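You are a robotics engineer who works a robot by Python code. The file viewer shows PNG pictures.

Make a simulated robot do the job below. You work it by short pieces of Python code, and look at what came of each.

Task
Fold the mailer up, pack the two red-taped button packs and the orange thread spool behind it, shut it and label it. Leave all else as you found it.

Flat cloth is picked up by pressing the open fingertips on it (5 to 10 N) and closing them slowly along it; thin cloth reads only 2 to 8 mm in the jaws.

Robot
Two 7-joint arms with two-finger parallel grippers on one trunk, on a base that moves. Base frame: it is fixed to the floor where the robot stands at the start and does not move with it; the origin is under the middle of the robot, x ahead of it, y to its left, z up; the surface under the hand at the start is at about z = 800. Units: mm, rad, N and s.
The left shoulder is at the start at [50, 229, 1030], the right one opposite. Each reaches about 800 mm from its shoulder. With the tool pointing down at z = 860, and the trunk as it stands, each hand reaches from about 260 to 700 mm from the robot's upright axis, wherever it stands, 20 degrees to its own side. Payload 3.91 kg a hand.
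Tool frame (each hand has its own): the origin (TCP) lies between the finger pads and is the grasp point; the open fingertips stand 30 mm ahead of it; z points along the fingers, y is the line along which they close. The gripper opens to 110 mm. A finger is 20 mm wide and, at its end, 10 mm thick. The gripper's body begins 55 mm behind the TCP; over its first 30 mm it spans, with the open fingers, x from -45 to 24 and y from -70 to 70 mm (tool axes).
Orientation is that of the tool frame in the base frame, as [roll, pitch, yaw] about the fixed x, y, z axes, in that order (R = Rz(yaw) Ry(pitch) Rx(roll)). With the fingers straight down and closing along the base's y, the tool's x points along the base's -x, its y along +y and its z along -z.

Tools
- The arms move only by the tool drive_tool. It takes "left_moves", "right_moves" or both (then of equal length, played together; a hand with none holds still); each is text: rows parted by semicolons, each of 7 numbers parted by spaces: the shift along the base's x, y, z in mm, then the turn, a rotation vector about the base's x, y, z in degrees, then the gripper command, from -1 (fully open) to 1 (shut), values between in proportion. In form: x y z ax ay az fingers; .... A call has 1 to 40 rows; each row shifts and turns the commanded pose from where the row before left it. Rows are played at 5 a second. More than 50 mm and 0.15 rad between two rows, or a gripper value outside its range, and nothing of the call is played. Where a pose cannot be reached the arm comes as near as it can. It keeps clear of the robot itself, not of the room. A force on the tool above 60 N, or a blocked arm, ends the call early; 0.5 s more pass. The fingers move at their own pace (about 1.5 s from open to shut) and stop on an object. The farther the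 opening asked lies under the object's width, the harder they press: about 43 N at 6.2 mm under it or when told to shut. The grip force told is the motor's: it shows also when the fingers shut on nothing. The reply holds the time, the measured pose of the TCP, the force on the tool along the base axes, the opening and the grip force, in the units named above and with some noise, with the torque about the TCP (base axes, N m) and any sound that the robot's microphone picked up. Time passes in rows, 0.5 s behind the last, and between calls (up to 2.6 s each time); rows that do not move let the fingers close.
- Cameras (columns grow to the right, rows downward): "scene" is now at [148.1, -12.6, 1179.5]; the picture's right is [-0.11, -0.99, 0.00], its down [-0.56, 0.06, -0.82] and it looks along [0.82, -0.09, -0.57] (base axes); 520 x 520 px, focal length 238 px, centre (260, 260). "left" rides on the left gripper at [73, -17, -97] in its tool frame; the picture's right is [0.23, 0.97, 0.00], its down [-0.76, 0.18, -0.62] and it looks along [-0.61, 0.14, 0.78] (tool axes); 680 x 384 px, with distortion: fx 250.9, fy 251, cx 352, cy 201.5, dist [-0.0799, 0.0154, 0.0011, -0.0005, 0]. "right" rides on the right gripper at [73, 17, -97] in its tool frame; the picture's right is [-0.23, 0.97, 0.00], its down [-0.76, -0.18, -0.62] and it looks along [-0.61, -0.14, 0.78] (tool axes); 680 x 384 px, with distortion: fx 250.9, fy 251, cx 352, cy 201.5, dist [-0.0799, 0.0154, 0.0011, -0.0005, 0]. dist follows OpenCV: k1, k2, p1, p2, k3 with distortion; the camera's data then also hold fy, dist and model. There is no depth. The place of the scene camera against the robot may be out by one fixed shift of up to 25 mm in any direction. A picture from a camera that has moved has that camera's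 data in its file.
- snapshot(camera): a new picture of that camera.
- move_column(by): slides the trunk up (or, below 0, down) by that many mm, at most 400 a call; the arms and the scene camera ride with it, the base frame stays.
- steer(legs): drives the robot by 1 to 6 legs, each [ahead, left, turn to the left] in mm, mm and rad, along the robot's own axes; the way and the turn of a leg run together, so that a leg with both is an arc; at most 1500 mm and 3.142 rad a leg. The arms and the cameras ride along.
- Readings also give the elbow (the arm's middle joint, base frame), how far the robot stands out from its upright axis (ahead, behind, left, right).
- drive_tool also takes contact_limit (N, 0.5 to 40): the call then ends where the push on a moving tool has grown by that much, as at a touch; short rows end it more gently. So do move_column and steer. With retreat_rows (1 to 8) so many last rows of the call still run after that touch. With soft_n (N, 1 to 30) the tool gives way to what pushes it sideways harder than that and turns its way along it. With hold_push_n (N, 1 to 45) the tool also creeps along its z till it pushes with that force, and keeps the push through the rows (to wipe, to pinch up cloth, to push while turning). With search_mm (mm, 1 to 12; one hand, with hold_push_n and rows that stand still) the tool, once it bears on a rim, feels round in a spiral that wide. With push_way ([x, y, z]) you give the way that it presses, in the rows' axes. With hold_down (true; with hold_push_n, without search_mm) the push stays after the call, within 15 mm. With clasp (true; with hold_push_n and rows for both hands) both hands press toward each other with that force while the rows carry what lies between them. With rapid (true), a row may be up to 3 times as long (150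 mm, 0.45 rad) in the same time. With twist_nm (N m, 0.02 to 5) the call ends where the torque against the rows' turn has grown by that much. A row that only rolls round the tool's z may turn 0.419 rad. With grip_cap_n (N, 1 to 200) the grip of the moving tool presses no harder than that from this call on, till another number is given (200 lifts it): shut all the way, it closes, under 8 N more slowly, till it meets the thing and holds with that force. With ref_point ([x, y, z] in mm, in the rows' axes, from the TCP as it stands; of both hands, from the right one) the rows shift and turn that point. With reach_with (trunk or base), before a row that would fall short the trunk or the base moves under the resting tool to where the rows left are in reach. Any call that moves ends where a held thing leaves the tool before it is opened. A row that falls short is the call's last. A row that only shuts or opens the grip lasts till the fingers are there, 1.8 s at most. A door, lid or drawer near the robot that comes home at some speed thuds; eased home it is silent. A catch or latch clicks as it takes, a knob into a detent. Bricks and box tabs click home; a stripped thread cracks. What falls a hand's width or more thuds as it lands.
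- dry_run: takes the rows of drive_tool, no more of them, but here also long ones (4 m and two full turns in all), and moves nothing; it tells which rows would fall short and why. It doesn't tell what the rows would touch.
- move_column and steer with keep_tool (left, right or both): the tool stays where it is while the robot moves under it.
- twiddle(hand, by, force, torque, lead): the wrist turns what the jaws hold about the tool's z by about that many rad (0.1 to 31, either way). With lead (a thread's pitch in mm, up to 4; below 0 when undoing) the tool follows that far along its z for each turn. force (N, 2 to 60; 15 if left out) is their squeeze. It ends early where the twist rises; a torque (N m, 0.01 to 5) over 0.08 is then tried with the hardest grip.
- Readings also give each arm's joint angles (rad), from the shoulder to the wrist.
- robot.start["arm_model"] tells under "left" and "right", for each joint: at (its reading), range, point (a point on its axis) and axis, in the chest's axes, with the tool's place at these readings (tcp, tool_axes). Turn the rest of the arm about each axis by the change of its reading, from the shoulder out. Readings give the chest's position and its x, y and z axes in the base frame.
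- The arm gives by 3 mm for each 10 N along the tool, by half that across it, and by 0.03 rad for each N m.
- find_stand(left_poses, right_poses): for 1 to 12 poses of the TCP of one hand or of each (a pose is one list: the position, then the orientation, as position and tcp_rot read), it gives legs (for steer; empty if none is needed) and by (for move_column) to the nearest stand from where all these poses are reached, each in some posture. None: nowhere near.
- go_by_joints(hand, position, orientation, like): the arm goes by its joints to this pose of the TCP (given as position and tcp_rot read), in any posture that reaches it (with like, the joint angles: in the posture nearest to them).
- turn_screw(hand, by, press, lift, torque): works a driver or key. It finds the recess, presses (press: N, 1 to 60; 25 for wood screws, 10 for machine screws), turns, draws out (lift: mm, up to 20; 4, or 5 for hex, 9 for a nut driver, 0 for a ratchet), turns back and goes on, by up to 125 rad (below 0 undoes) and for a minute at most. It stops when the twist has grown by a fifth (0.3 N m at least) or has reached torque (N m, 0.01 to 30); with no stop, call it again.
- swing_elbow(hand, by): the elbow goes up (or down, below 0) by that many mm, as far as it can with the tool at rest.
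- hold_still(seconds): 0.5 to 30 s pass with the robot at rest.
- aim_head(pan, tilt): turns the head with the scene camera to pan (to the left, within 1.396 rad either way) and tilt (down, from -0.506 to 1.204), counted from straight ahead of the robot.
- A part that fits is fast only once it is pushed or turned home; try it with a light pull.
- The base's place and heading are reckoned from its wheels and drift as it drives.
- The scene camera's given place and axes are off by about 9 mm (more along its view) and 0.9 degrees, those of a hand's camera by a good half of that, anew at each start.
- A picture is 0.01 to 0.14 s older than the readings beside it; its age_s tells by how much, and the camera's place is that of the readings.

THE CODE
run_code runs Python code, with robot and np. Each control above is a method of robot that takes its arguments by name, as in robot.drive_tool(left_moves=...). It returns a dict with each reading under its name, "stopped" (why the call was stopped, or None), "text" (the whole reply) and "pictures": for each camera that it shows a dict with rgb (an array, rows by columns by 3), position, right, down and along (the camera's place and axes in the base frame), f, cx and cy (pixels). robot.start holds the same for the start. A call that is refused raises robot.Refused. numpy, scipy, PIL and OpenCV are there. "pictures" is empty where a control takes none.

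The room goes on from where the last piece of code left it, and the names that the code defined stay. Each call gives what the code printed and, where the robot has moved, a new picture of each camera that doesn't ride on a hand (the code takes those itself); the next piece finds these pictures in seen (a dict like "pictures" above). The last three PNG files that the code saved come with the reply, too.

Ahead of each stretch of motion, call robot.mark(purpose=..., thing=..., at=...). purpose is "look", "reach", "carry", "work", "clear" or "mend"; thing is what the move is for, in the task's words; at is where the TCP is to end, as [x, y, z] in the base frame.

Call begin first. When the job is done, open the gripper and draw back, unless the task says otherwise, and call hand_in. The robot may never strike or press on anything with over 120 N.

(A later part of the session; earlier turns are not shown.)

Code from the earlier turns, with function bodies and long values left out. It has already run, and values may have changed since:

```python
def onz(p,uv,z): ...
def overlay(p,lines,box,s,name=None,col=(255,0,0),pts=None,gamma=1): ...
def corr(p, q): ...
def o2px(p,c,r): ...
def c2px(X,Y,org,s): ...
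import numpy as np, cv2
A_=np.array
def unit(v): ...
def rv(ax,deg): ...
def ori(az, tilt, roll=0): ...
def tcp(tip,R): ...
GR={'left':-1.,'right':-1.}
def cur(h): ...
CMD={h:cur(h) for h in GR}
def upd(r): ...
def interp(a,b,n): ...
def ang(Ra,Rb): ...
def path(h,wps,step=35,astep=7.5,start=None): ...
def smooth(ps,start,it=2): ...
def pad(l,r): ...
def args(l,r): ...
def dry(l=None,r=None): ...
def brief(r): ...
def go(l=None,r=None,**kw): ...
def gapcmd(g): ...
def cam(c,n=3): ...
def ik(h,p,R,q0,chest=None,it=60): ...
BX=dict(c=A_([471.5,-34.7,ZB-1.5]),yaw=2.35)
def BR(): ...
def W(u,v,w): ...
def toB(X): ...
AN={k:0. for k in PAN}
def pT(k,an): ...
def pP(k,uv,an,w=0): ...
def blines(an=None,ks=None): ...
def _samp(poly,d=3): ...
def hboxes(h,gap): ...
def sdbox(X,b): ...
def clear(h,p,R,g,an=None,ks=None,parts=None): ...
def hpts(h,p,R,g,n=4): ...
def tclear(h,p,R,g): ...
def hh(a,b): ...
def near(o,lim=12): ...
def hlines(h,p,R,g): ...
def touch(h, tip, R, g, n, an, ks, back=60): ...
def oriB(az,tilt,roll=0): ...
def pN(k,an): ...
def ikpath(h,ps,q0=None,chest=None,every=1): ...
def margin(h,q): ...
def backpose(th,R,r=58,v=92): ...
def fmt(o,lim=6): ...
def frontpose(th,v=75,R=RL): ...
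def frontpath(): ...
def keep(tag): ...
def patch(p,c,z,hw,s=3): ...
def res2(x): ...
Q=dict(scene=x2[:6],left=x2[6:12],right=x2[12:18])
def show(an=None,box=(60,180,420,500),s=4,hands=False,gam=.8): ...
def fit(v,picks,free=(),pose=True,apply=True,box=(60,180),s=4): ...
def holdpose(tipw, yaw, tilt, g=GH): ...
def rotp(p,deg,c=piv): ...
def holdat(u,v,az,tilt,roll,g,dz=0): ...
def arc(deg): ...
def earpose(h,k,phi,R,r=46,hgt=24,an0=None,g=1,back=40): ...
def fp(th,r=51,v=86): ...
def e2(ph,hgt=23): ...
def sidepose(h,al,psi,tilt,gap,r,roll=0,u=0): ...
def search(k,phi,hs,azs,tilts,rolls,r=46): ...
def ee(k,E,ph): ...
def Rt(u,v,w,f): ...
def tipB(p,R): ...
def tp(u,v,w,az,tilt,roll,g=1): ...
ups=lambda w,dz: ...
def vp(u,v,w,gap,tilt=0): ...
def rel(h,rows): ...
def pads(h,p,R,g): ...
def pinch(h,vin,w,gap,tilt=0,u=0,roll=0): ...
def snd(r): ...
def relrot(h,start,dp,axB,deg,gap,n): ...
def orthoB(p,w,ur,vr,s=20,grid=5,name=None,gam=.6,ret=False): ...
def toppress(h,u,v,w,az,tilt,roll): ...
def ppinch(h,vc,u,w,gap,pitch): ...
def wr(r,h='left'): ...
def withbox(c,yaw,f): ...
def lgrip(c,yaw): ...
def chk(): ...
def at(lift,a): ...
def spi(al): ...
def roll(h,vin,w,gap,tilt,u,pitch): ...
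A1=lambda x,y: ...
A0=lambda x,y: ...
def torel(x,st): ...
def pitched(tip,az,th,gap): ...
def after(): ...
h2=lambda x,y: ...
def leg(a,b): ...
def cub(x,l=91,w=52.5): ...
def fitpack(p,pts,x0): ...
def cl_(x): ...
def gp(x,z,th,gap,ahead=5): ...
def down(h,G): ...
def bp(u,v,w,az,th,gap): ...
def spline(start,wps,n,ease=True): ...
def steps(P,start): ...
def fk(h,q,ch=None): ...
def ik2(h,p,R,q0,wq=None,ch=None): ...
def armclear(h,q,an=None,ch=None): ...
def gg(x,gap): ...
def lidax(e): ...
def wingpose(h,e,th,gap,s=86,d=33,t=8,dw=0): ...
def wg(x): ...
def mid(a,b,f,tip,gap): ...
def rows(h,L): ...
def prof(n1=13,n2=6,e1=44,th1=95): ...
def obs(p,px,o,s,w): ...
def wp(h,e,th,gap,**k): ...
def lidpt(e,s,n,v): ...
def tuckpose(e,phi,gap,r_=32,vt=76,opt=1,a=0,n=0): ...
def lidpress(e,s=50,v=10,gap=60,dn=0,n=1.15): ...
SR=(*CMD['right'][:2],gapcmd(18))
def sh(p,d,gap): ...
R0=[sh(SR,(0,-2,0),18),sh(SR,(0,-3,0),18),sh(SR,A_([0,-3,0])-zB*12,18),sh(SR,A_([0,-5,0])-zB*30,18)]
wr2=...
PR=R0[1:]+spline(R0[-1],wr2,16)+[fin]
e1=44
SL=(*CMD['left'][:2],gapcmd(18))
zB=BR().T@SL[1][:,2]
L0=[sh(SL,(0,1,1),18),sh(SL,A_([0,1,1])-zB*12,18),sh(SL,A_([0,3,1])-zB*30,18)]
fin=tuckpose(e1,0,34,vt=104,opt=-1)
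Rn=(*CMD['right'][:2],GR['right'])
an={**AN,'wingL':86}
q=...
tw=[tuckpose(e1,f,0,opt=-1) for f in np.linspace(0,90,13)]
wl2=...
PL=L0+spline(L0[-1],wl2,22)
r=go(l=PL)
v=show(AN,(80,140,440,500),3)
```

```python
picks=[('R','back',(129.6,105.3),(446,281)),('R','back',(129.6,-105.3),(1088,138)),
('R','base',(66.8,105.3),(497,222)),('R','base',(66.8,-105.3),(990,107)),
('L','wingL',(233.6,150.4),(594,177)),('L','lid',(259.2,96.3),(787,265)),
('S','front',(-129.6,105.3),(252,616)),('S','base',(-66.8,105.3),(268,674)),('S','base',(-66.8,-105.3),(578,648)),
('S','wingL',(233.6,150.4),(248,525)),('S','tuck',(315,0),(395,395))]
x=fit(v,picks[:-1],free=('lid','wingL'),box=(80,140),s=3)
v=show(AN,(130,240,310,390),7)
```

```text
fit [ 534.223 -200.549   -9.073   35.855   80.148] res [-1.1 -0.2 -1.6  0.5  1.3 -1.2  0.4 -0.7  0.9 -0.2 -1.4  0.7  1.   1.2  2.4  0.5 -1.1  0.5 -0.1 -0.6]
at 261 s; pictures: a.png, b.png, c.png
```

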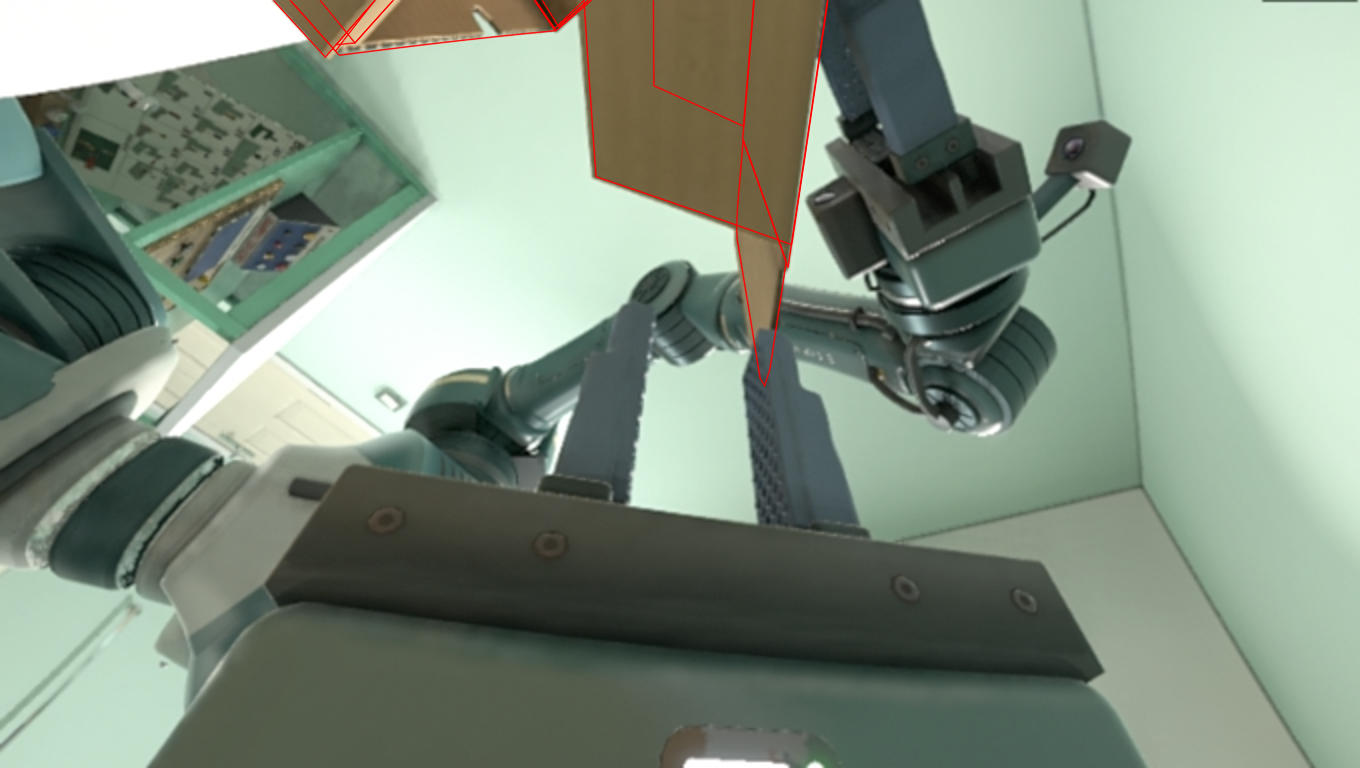

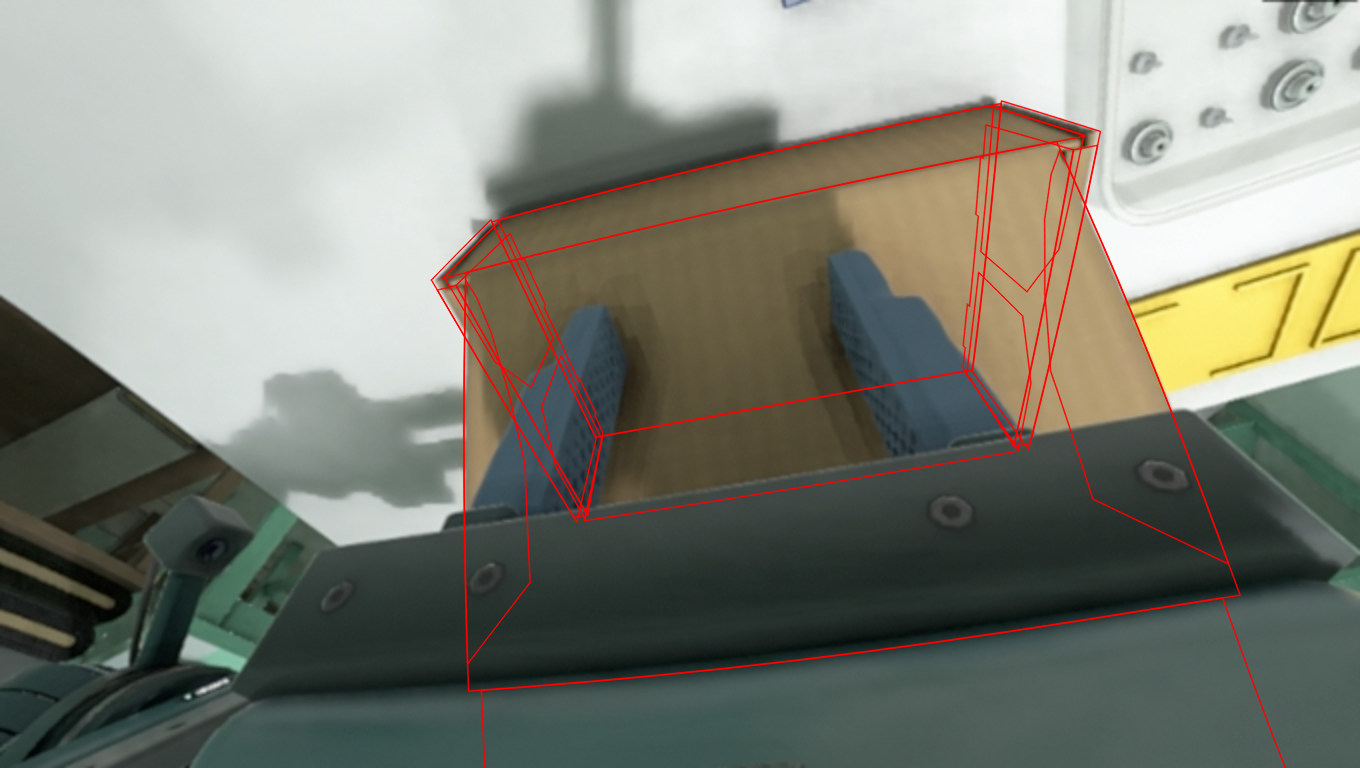

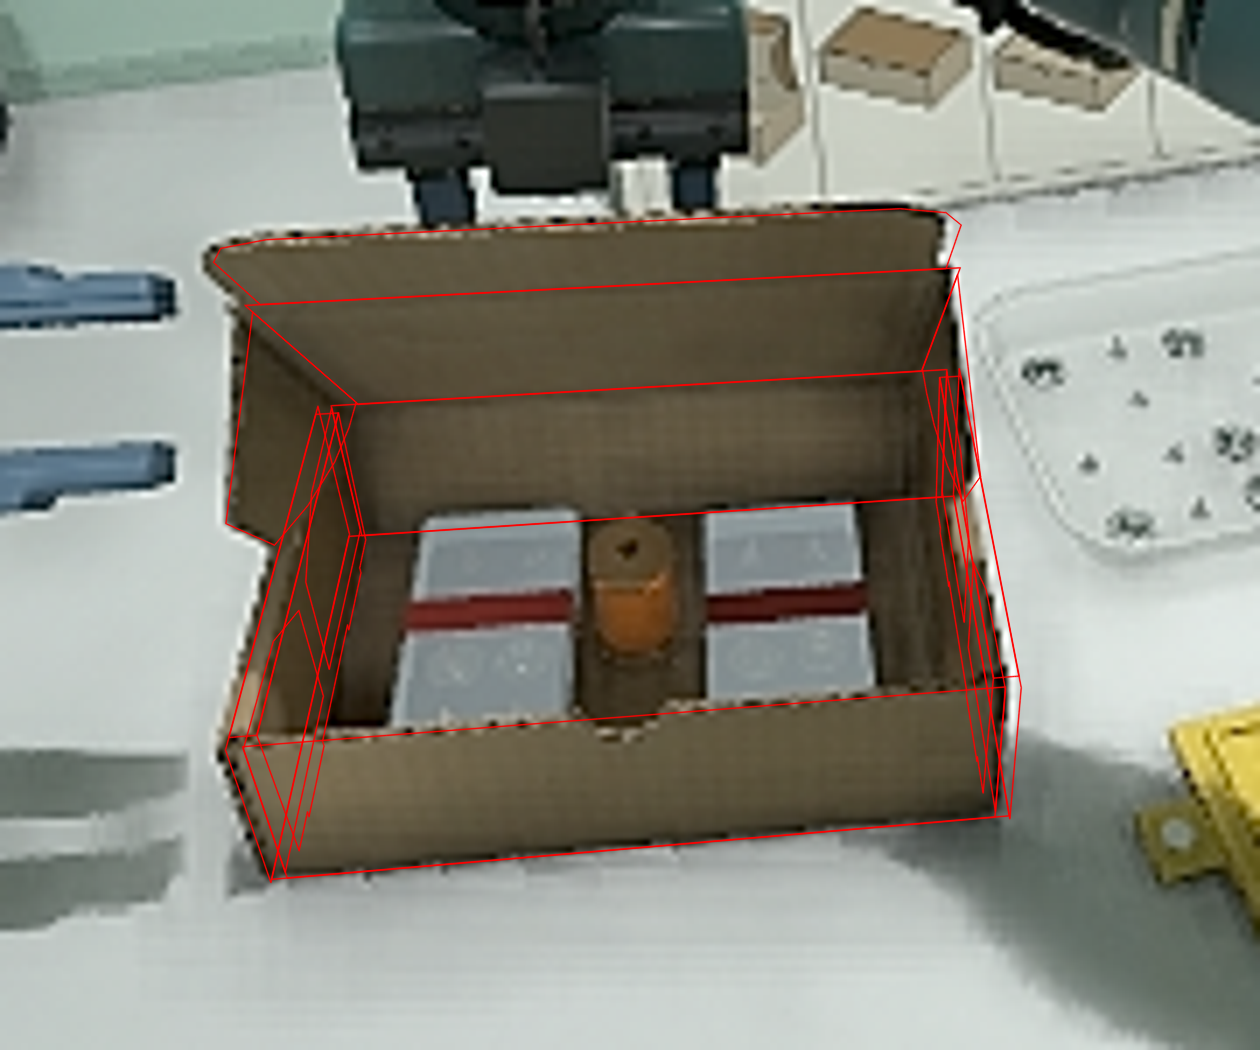

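```python
AN['wingR']=84;e1=90-AN['lid'];print(e1,tipB(*cur('right')[:2]),tipB(*CMD['right'][:2]),tipB(*cur('left')[:2]))
RV=BR()@np.stack([A_([1.,0,0]),A_([0,-1.,0]),A_([0,0,-1.])],1)
SL=(*CMD['left'][:2],GR['left']);Rn=(*CMD['right'][:2],GR['right'])
PL=spline(SL,[tuckpose(e1,0,24,vt=101,opt=-1),tuckpose(e1,0,24,vt=90,opt=-1),tuckpose(e1,0,16,vt=76,opt=-1)],6)
for p in PL: print(tipB(*p[:2]),round((1-p[2])*55),fmt(clear('left',*p),14),hh(p,Rn))
e2=33;N=15
TW=[(e1+(e2-e1)*min(1,(i/N)*1.0),88*i/N) for i in range(1,N+1)]+[(e2,f) for f in (84,76,68,61,57)]
TL=[tuckpose(e,f,0,opt=-1) for e,f in TW]
TR=[lidpress(e,s=45.5+10*min(1,(i+1)/N),v=11,dn=2.0 if i<N-3 else max(-.5,2-.6*(i-N+4))) for i,(e,f) in enumerate(TW)]
print(steps(TL,PL[-1]),steps(TR,Rn))
q=r['left_joint angles']
for (e,f),p,pr in zip(TW,TL,TR):
    an={**AN,'lid':90-e,'tuck':f,'wingL':85};q,er=ik2('left',p[0],p[1],q)
    print(round(e),round(f),tipB(*p[:2]),tipB(*pr[:2]),fmt(clear('left',p[0],p[1],.96,an),14),hh(p,pr),tclear('left',*p),q.round(2),round(er,1))
print(dry(l=PL+TL,r=[Rn]*len(PL)+TR))
```

```text
54.14464832792947 [ 52.2  13.6 100.9] [52.4 14.4 98.7] [-39.9 105.9 174.1]
[-35.6 106.9 180.8] 24 {'tuck': (13.1, 'tip+')} 35.0
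[-31.2 106.4 187.5] 24 {'tuck': (12.9, 'tip+')} 32.0
[-28.4 104.2 192.3] 24 {'tuck': (13.1, 'tip+')} 28.6
[-27.3  99.5 193.6] 24 {'tuck': (11.2, 'tip+')} 23.9
[-27.4  85.4 193.6] 16 {'tuck': (4.8, 'tip+')} 15.8
[-27.4  76.  193.6] 16 {'tuck': (4.8, 'tip+')} 14.1
(np.float64(7.2), np.float64(8.0)) (np.float64(4.3), np.float64(0.3))
53 6 [-33.1  76.  189.1] [ 51.9  11.  101.2] {'tuck': (-2.1, 'tip+')} 25.8 88.1 [ 1.24  0.98 -1.51  1.63 -0.04  0.92  0.57] 0.0
51 12 [-38.3  76.  184.2] [ 50.5  11.  101.1] {'tuck': (-2.1, 'tip+')} 29.8 89.1 [ 1.23  0.99 -1.51  1.65 -0.04  0.92  0.43] 0.0
50 18 [-43.2  76.  178.9] [ 49.1  11.  101. ] {'tuck': (-2.0, 'tip+')} 33.8 91.2 [ 1.21  0.99 -1.51  1.66 -0.04  0.91  0.28] 0.0
49 23 [-47.6  76.  173.2] [ 47.7  11.  100.8] {'tuck': (-2.0, 'tip+')} 37.8 94.4 [ 1.2   1.   -1.51  1.67 -0.04  0.9   0.14] 0.0
47 29 [-51.4  76.  167.3] [ 46.4  11.  100.5] {'tuck': (-2.0, 'tip+')} 41.9 98.6 [ 1.18  1.   -1.51  1.68 -0.04  0.9  -0.  ] 0.0
46 35 [-54.7  76.  161.2] [ 45.   11.  100.2] {'tuck': (-1.9, 'tip+')} 45.9 95.4 [ 1.17  1.01 -1.51  1.68 -0.04  0.9  -0.15] 0.0
44 41 [-57.4  76.  154.9] [43.6 11.  99.9] {'tuck': (-1.8, 'tip+')} 49.9 91.1 [ 1.15  1.01 -1.51  1.68 -0.04  0.9  -0.29] 0.0
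43 47 [-59.6  76.  148.5] [42.2 11.  99.5] {'tuck': (-1.8, 'tip+')} 53.9 83.0 [ 1.13  1.01 -1.51  1.68 -0.04  0.9  -0.43] 0.0
41 53 [-61.2  76.  142.1] [40.8 11.  99.1] {'tuck': (-1.7, 'tip+'), 'wingL': (13.9, 'fin-')} 57.7 72.0 [ 1.12  1.   -1.51  1.68 -0.04  0.9  -0.57] 0.0
40 59 [-62.2  76.  135.8] [39.4 11.  98.6] {'tuck': (-1.5, 'tip+'), 'wingL': (11.2, 'fin-')} 61.4 62.3 [ 1.11  1.   -1.51  1.67 -0.04  0.9  -0.72] 0.0
39 65 [-62.7  76.  129.5] [38. 11. 98.] {'tuck': (-1.4, 'tip+'), 'wingL': (8.5, 'fin-')} 65.0 53.8 [ 1.09  0.99 -1.51  1.66 -0.04  0.91 -0.86] 0.0
37 70 [-62.7  76.  123.5] [36.6 11.  97.5] {'tuck': (-1.3, 'tip+'), 'wingL': (5.8, 'fin-')} 68.4 46.8 [ 1.08  0.99 -1.51  1.65 -0.04  0.91 -1.  ] 0.0
36 76 [-62.1  76.  117.7] [34.9 11.  96.4] {'tuck': (-1.2, 'tip+'), 'wingL': (3.3, 'fin-')} 71.1 41.3 [ 1.07  0.98 -1.51  1.63 -0.04  0.92 -1.13] 0.0
34 82 [-61.1  76.  112.2] [33.2 11.  95.2] {'tuck': (-1.0, 'tip+'), 'wingL': (1.4, 'fin-')} 72.6 36.0 [ 1.06  0.97 -1.51  1.62 -0.04  0.93 -1.27] 0.0
33 88 [-59.7  76.  107. ] [31.5 11.  94. ] {'tuck': (-0.9, 'tip+'), 'wingL': (0.8, 'fin-')} 70.1 31.9 [ 1.05  0.96 -1.51  1.6  -0.04  0.93 -1.41] 0.0
33 84 [-61.5  76.  108.3] [31.2 11.  93.5] {'tuck': (-1.0, 'tip+'), 'wingL': (1.1, 'fin-')} 71.3 32.5 [ 1.05  0.97 -1.51  1.61 -0.04  0.93 -1.34] 0.0
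33 76 [-64.8  76.  111.4] [31.1 11.  93.4] {'tuck': (-1.2, 'tip+'), 'wingL': (3.4, 'fin-')} 73.1 35.1 [ 1.05  0.98 -1.51  1.63 -0.04  0.92 -1.19] 0.0
33 68 [-67.6  76.  114.8] [31.1 11.  93.4] {'tuck': (-1.3, 'tip+'), 'wingL': (7.0, 'fin-')} 71.3 38.1 [ 1.06  0.99 -1.52  1.65 -0.04  0.91 -1.05] 0.0
33 61 [-69.6  76.  118.2] [31.1 11.  93.4] {'tuck': (-1.5, 'tip+'), 'wingL': (10.2, 'fin-')} 69.6 42.0 [ 1.06  1.   -1.52  1.67 -0.04  0.91 -0.92] 0.0
33 57 [-70.6  76.  120.2] [31.1 11.  93.4] {'tuck': (-1.6, 'tip+'), 'wingL': (12.0, 'fin-')} 68.5 44.9 [ 1.07  1.   -1.52  1.68 -0.04  0.9  -0.85] 0.0
every row is in reach
every row is in reach
at 261 s; pictures: scene
```

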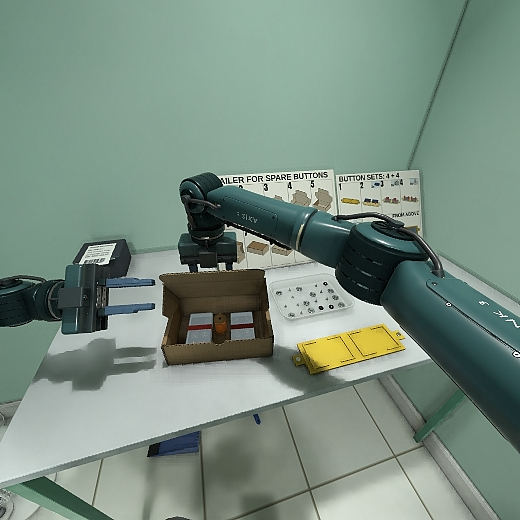

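```python
PL=spline(SL,[tuckpose(e1,0,24,vt=101,opt=-1),tuckpose(e1,0,24,vt=90,opt=-1),tuckpose(e1,0,20,vt=78,opt=-1)],6)
PL+=[gg(PL[-1],20),gg(PL[-1],0),gg(PL[-1],0)]
robot.mark(purpose='reach',thing="mailer's front tuck",at=[float(x) for x in PL[-1][0]])
r=go(l=PL,grip_cap_n=22);snd(r);wr(r,'left');wr(r,'right')
print(tipB(*cur('left')[:2]),tipB(*cur('right')[:2]),r['chest position'])
v=show(AN,(130,240,310,390),7)
```

```text
t 263.9 stopped: None | left joints allow a turn about the tool's z of: [4.363, -2.793]
  left [524.3 -90.8 994.2] err [ 0.1 -1.2 -0.9] 0.3deg F [0.1, 0.3, 2.4] gap 1.8 22.7 q [1.267, 0.965, -1.531, 1.602, -0.023, 0.941, 0.688]
  right [ 587.5 -195.3  932.2] err [-0.8 -0.7  2. ] 0.2deg F [0.5, -0.5, -1.0] gap 59.6 0.2 q [1.51, -0.037, -1.415, 0.885, -1.719, 1.651, 0.911]
extra: []
left F box [0.1 0.3 2.4] T box [ 0.01 -0.03  0.06] TCP [-27.1 106.8 192.7] contact u,v ~ None
right F box [ 0.6 -0.4 -1. ] T box [ 0.01 -0.01 -0.01] TCP [ 51.8  13.6 130.7] contact u,v ~ None
[-27.1  76.8 192.8] [ 51.8  13.6 100.7] [33.2, -134.8, 1114.1]
at 264 s; pictures: scene, a.png, b.png, c.png
```

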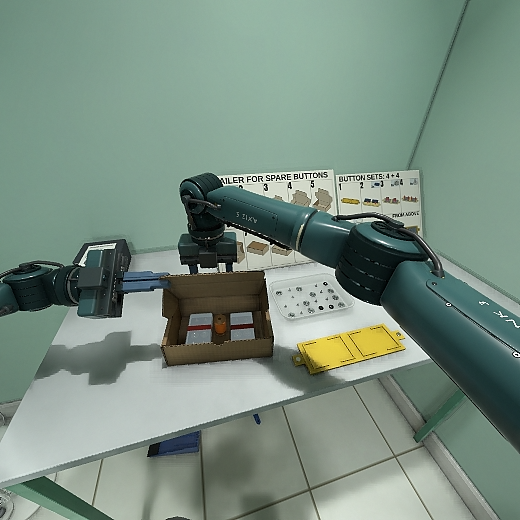

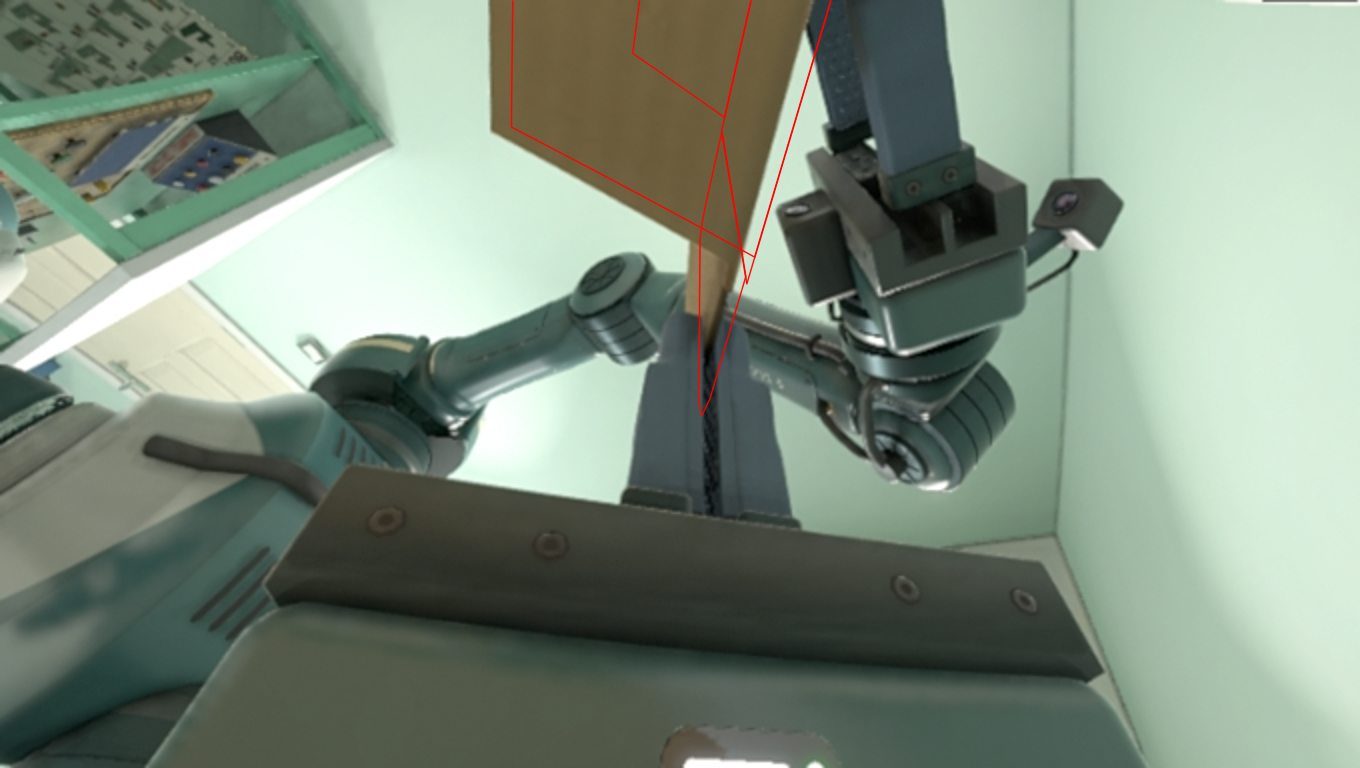

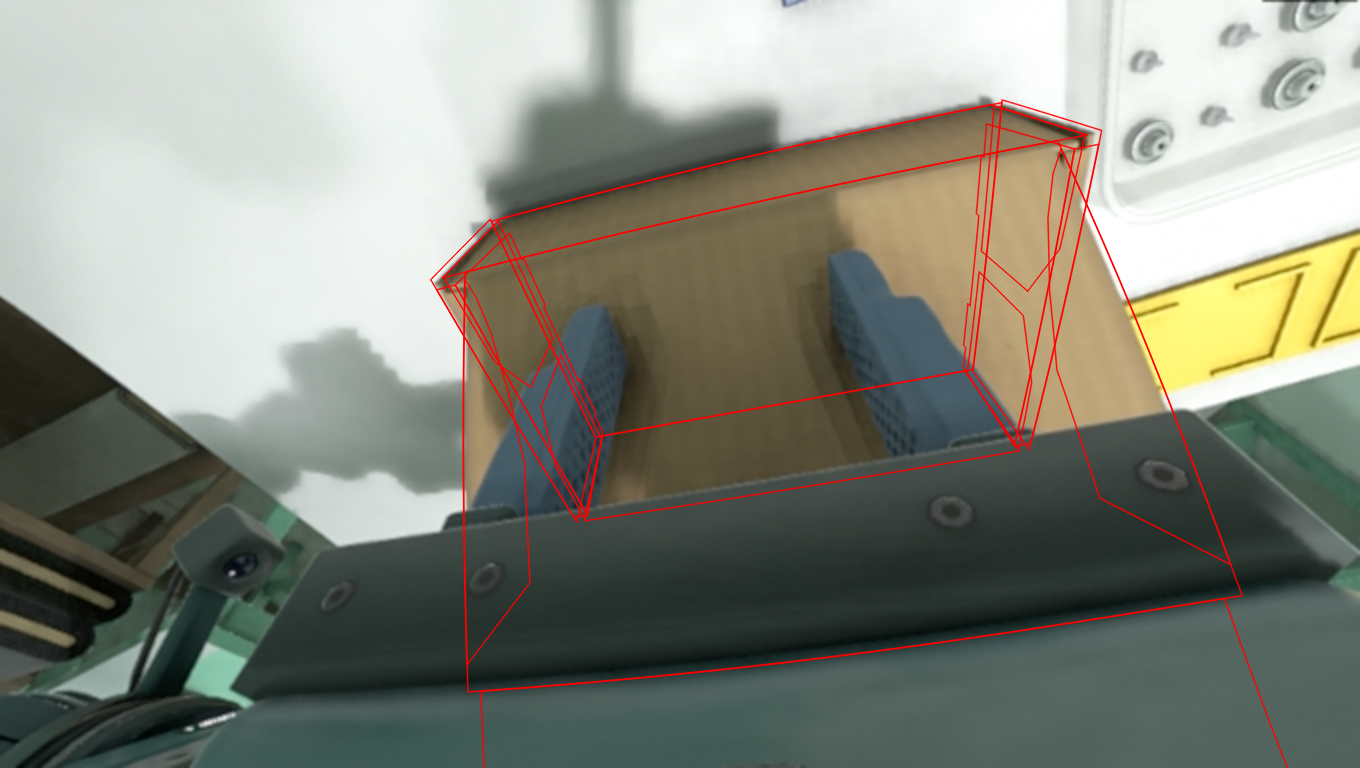

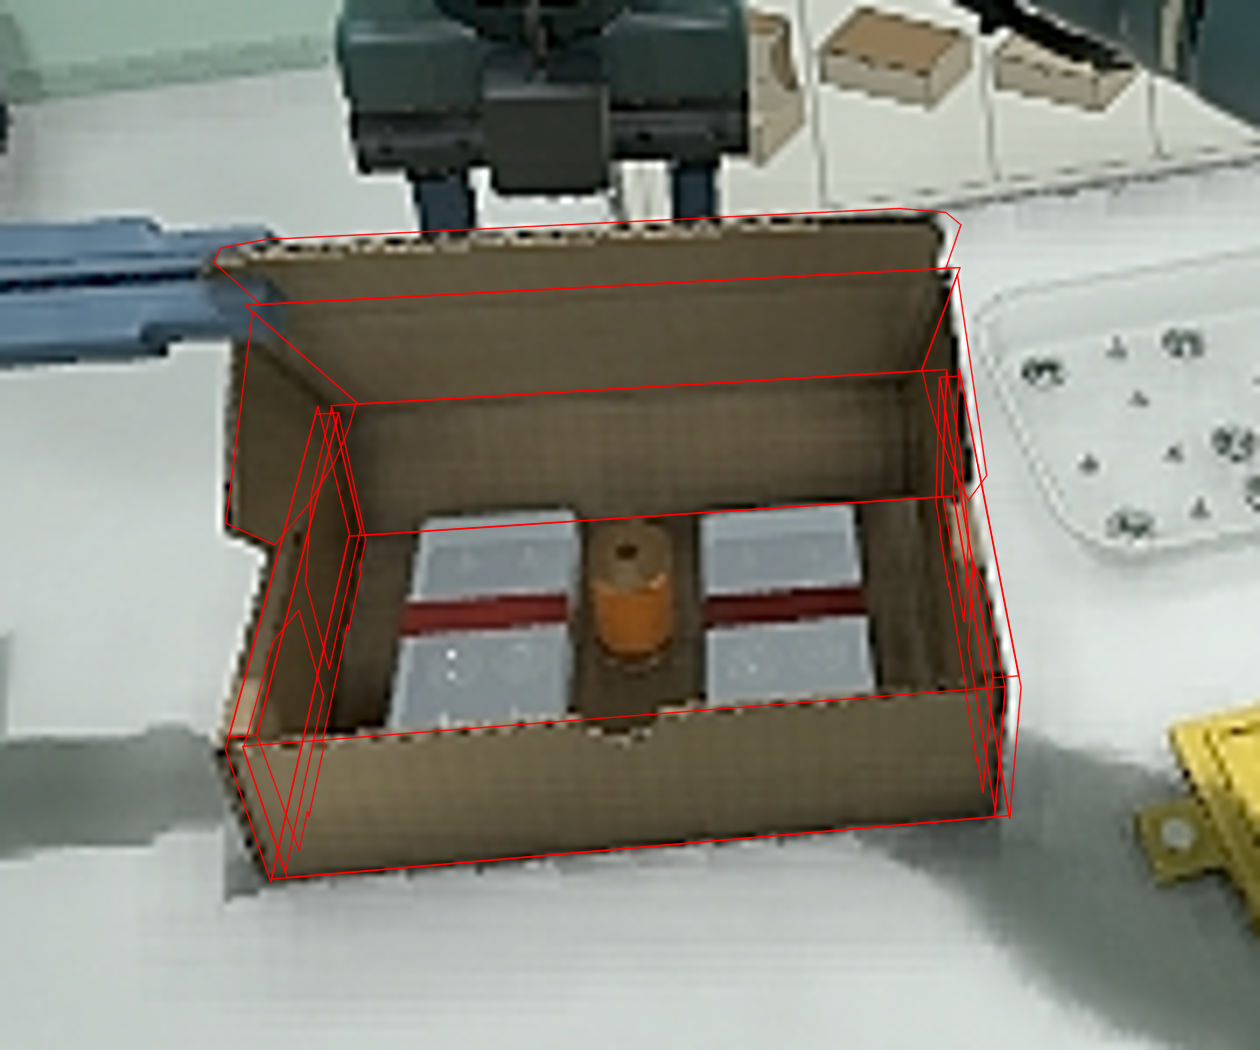

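```python
pc=corr(v['L'],Q['left']);p,R=cur('left')[:2]
ln=[A_([p+R@A_([x,y,z]) for x,y,z in pts]) for pts in ([(10,0,30),(10,0,-40)],[(10,1,30),(10,11,30),(10,11,5),(10,17,5)],[(10,-1,30),(10,-11,30),(10,-11,5),(10,-17,5)],[(32,0,15),(32,0,200)],[(42,0,15.5),(0,0,15.5)])]
overlay(pc,ln,(300,90,420,210),9,'a.png',gamma=.8)
def toolpt(px,o,s,ax,val):
    u=c2px(*px,o,s);X=onz(pc,u,900);C=A_(pc['position']);d=R.T@(X-C);c=R.T@(C-p)
    return (c+d*(val-c[ax])/d[ax]).round(1)
print(toolpt((492,131),(0,0),2,2,30-(105.5-76.8)),toolpt((741,257),(0,0),2,2,30-(97.5-76.8)))
```

```text
Traceback (most recent call last):
  File "code158", line 3, in <module>
    overlay(pc,ln,(300,90,420,210),9,'a.png',gamma=.8)
    ~~~~~~~^^^^^^^^^^^^^^^^^^^^^^^^^^^^^^^^^^^^^^^^^^^
  File "code4", line 25, in overlay
    for a,b in lines:
        ^^^
ValueError: too many values to unpack (expected 2)
at 264 s; pictures: none, as the robot has not moved
```

```python
def segs(ln): return [(a,b) for l in ln for a,b in zip(l,l[1:])]
overlay(pc,segs(ln),(300,90,420,210),9,'a.png',gamma=.8)
def toolpt(px,o,s,ax,val):
    u=c2px(*px,o,s);X=onz(pc,u,1100);C=A_(pc['position']);d=R.T@(X-C);c=R.T@(C-p)
    return (c+d*(val-c[ax])/d[ax]).round(1)
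print(toolpt((492,131),(0,0),2,2,30-(105.5-76.8)),toolpt((741,257),(0,0),2,2,30-(97.5-76.8)))
```

```text
[ 54.9 -55.6   1.3] [37.6 -1.7  9.3]
at 264 s; pictures: a.png
```

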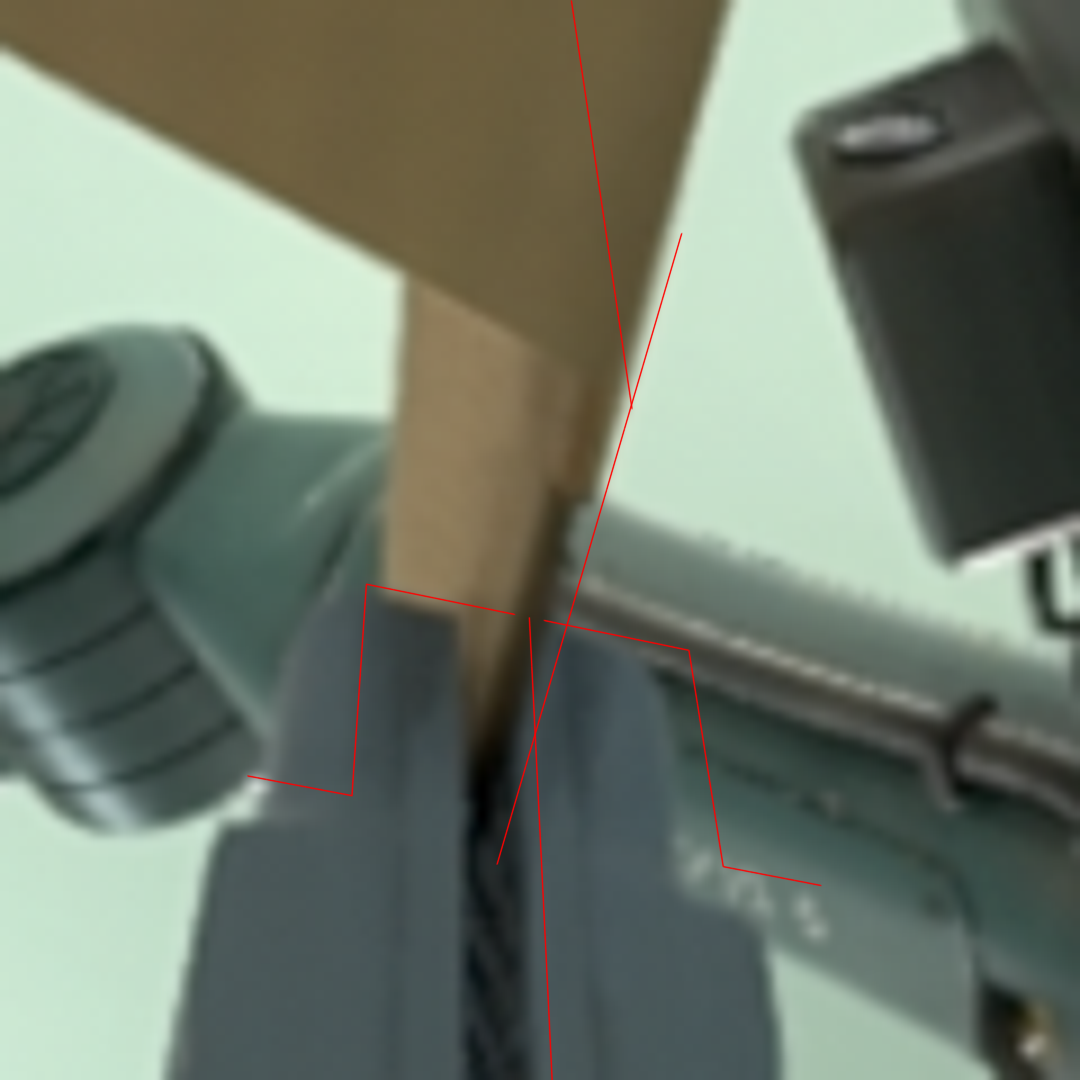

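```python
TL=[tuckpose(e,f,0,opt=-1,r_=31.5,vt=78) for e,f in TW]
TR=[lidpress(e,s=45.5+10*min(1,(i+1)/N),v=14.4,dn=1.5 if i<N-3 else max(-1.2,1.5-.6*(i-N+4))) for i,(e,f) in enumerate(TW)]
robot.mark(purpose='work',thing="mailer's front tuck",at=[float(x) for x in TL[-1][0]])
r=go(l=TL,r=TR);snd(r);wr(r,'left');wr(r,'right')
AN.update(lid=90-e2,tuck=57,wingL=85,wingR=85)
print(tipB(*cur('left')[:2]),tipB(*cur('right')[:2]),r['chest position'])
v=show(AN,(130,240,310,390),7)
```

```text
t 268.3 stopped: None | left joints allow a turn about the tool's z of: [2.793, -4.363] / right joints allow a turn about the tool's z of: [1.92, -4.014]
  left [481.8 -83.7 920.7] err [-0.2 -0.9 -1.2] 0.8deg F [-0.9, -1.4, -0.6] gap 1.8 22.6 q [0.857, 0.974, -1.234, 1.656, -0.239, 0.939, -0.696]
  right [ 567.3 -191.4  924.7] err [ 0.5 -0.2  0.4] 0.2deg F [0.8, 0.7, 1.2] gap 59.6 0.0 q [1.484, 0.021, -1.421, 1.038, -1.721, 1.651, 1.007]
extra: []
left F box [-0.7 -1.5 -0.6] T box [ 0.08  0.05 -0.07] TCP [-70.2 107.1 119.2] contact u,v ~ None
right F box [0.7 0.8 1.2] T box [ 0.03  0.01 -0.04] TCP [ 31.2  14.3 123.2] contact u,v ~ None
[-70.5  77.1 119.2] [31.3 14.3 93.2] [31.4, -136.3, 1115.9]
at 268 s; pictures: scene, a.png, b.png, c.png
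```

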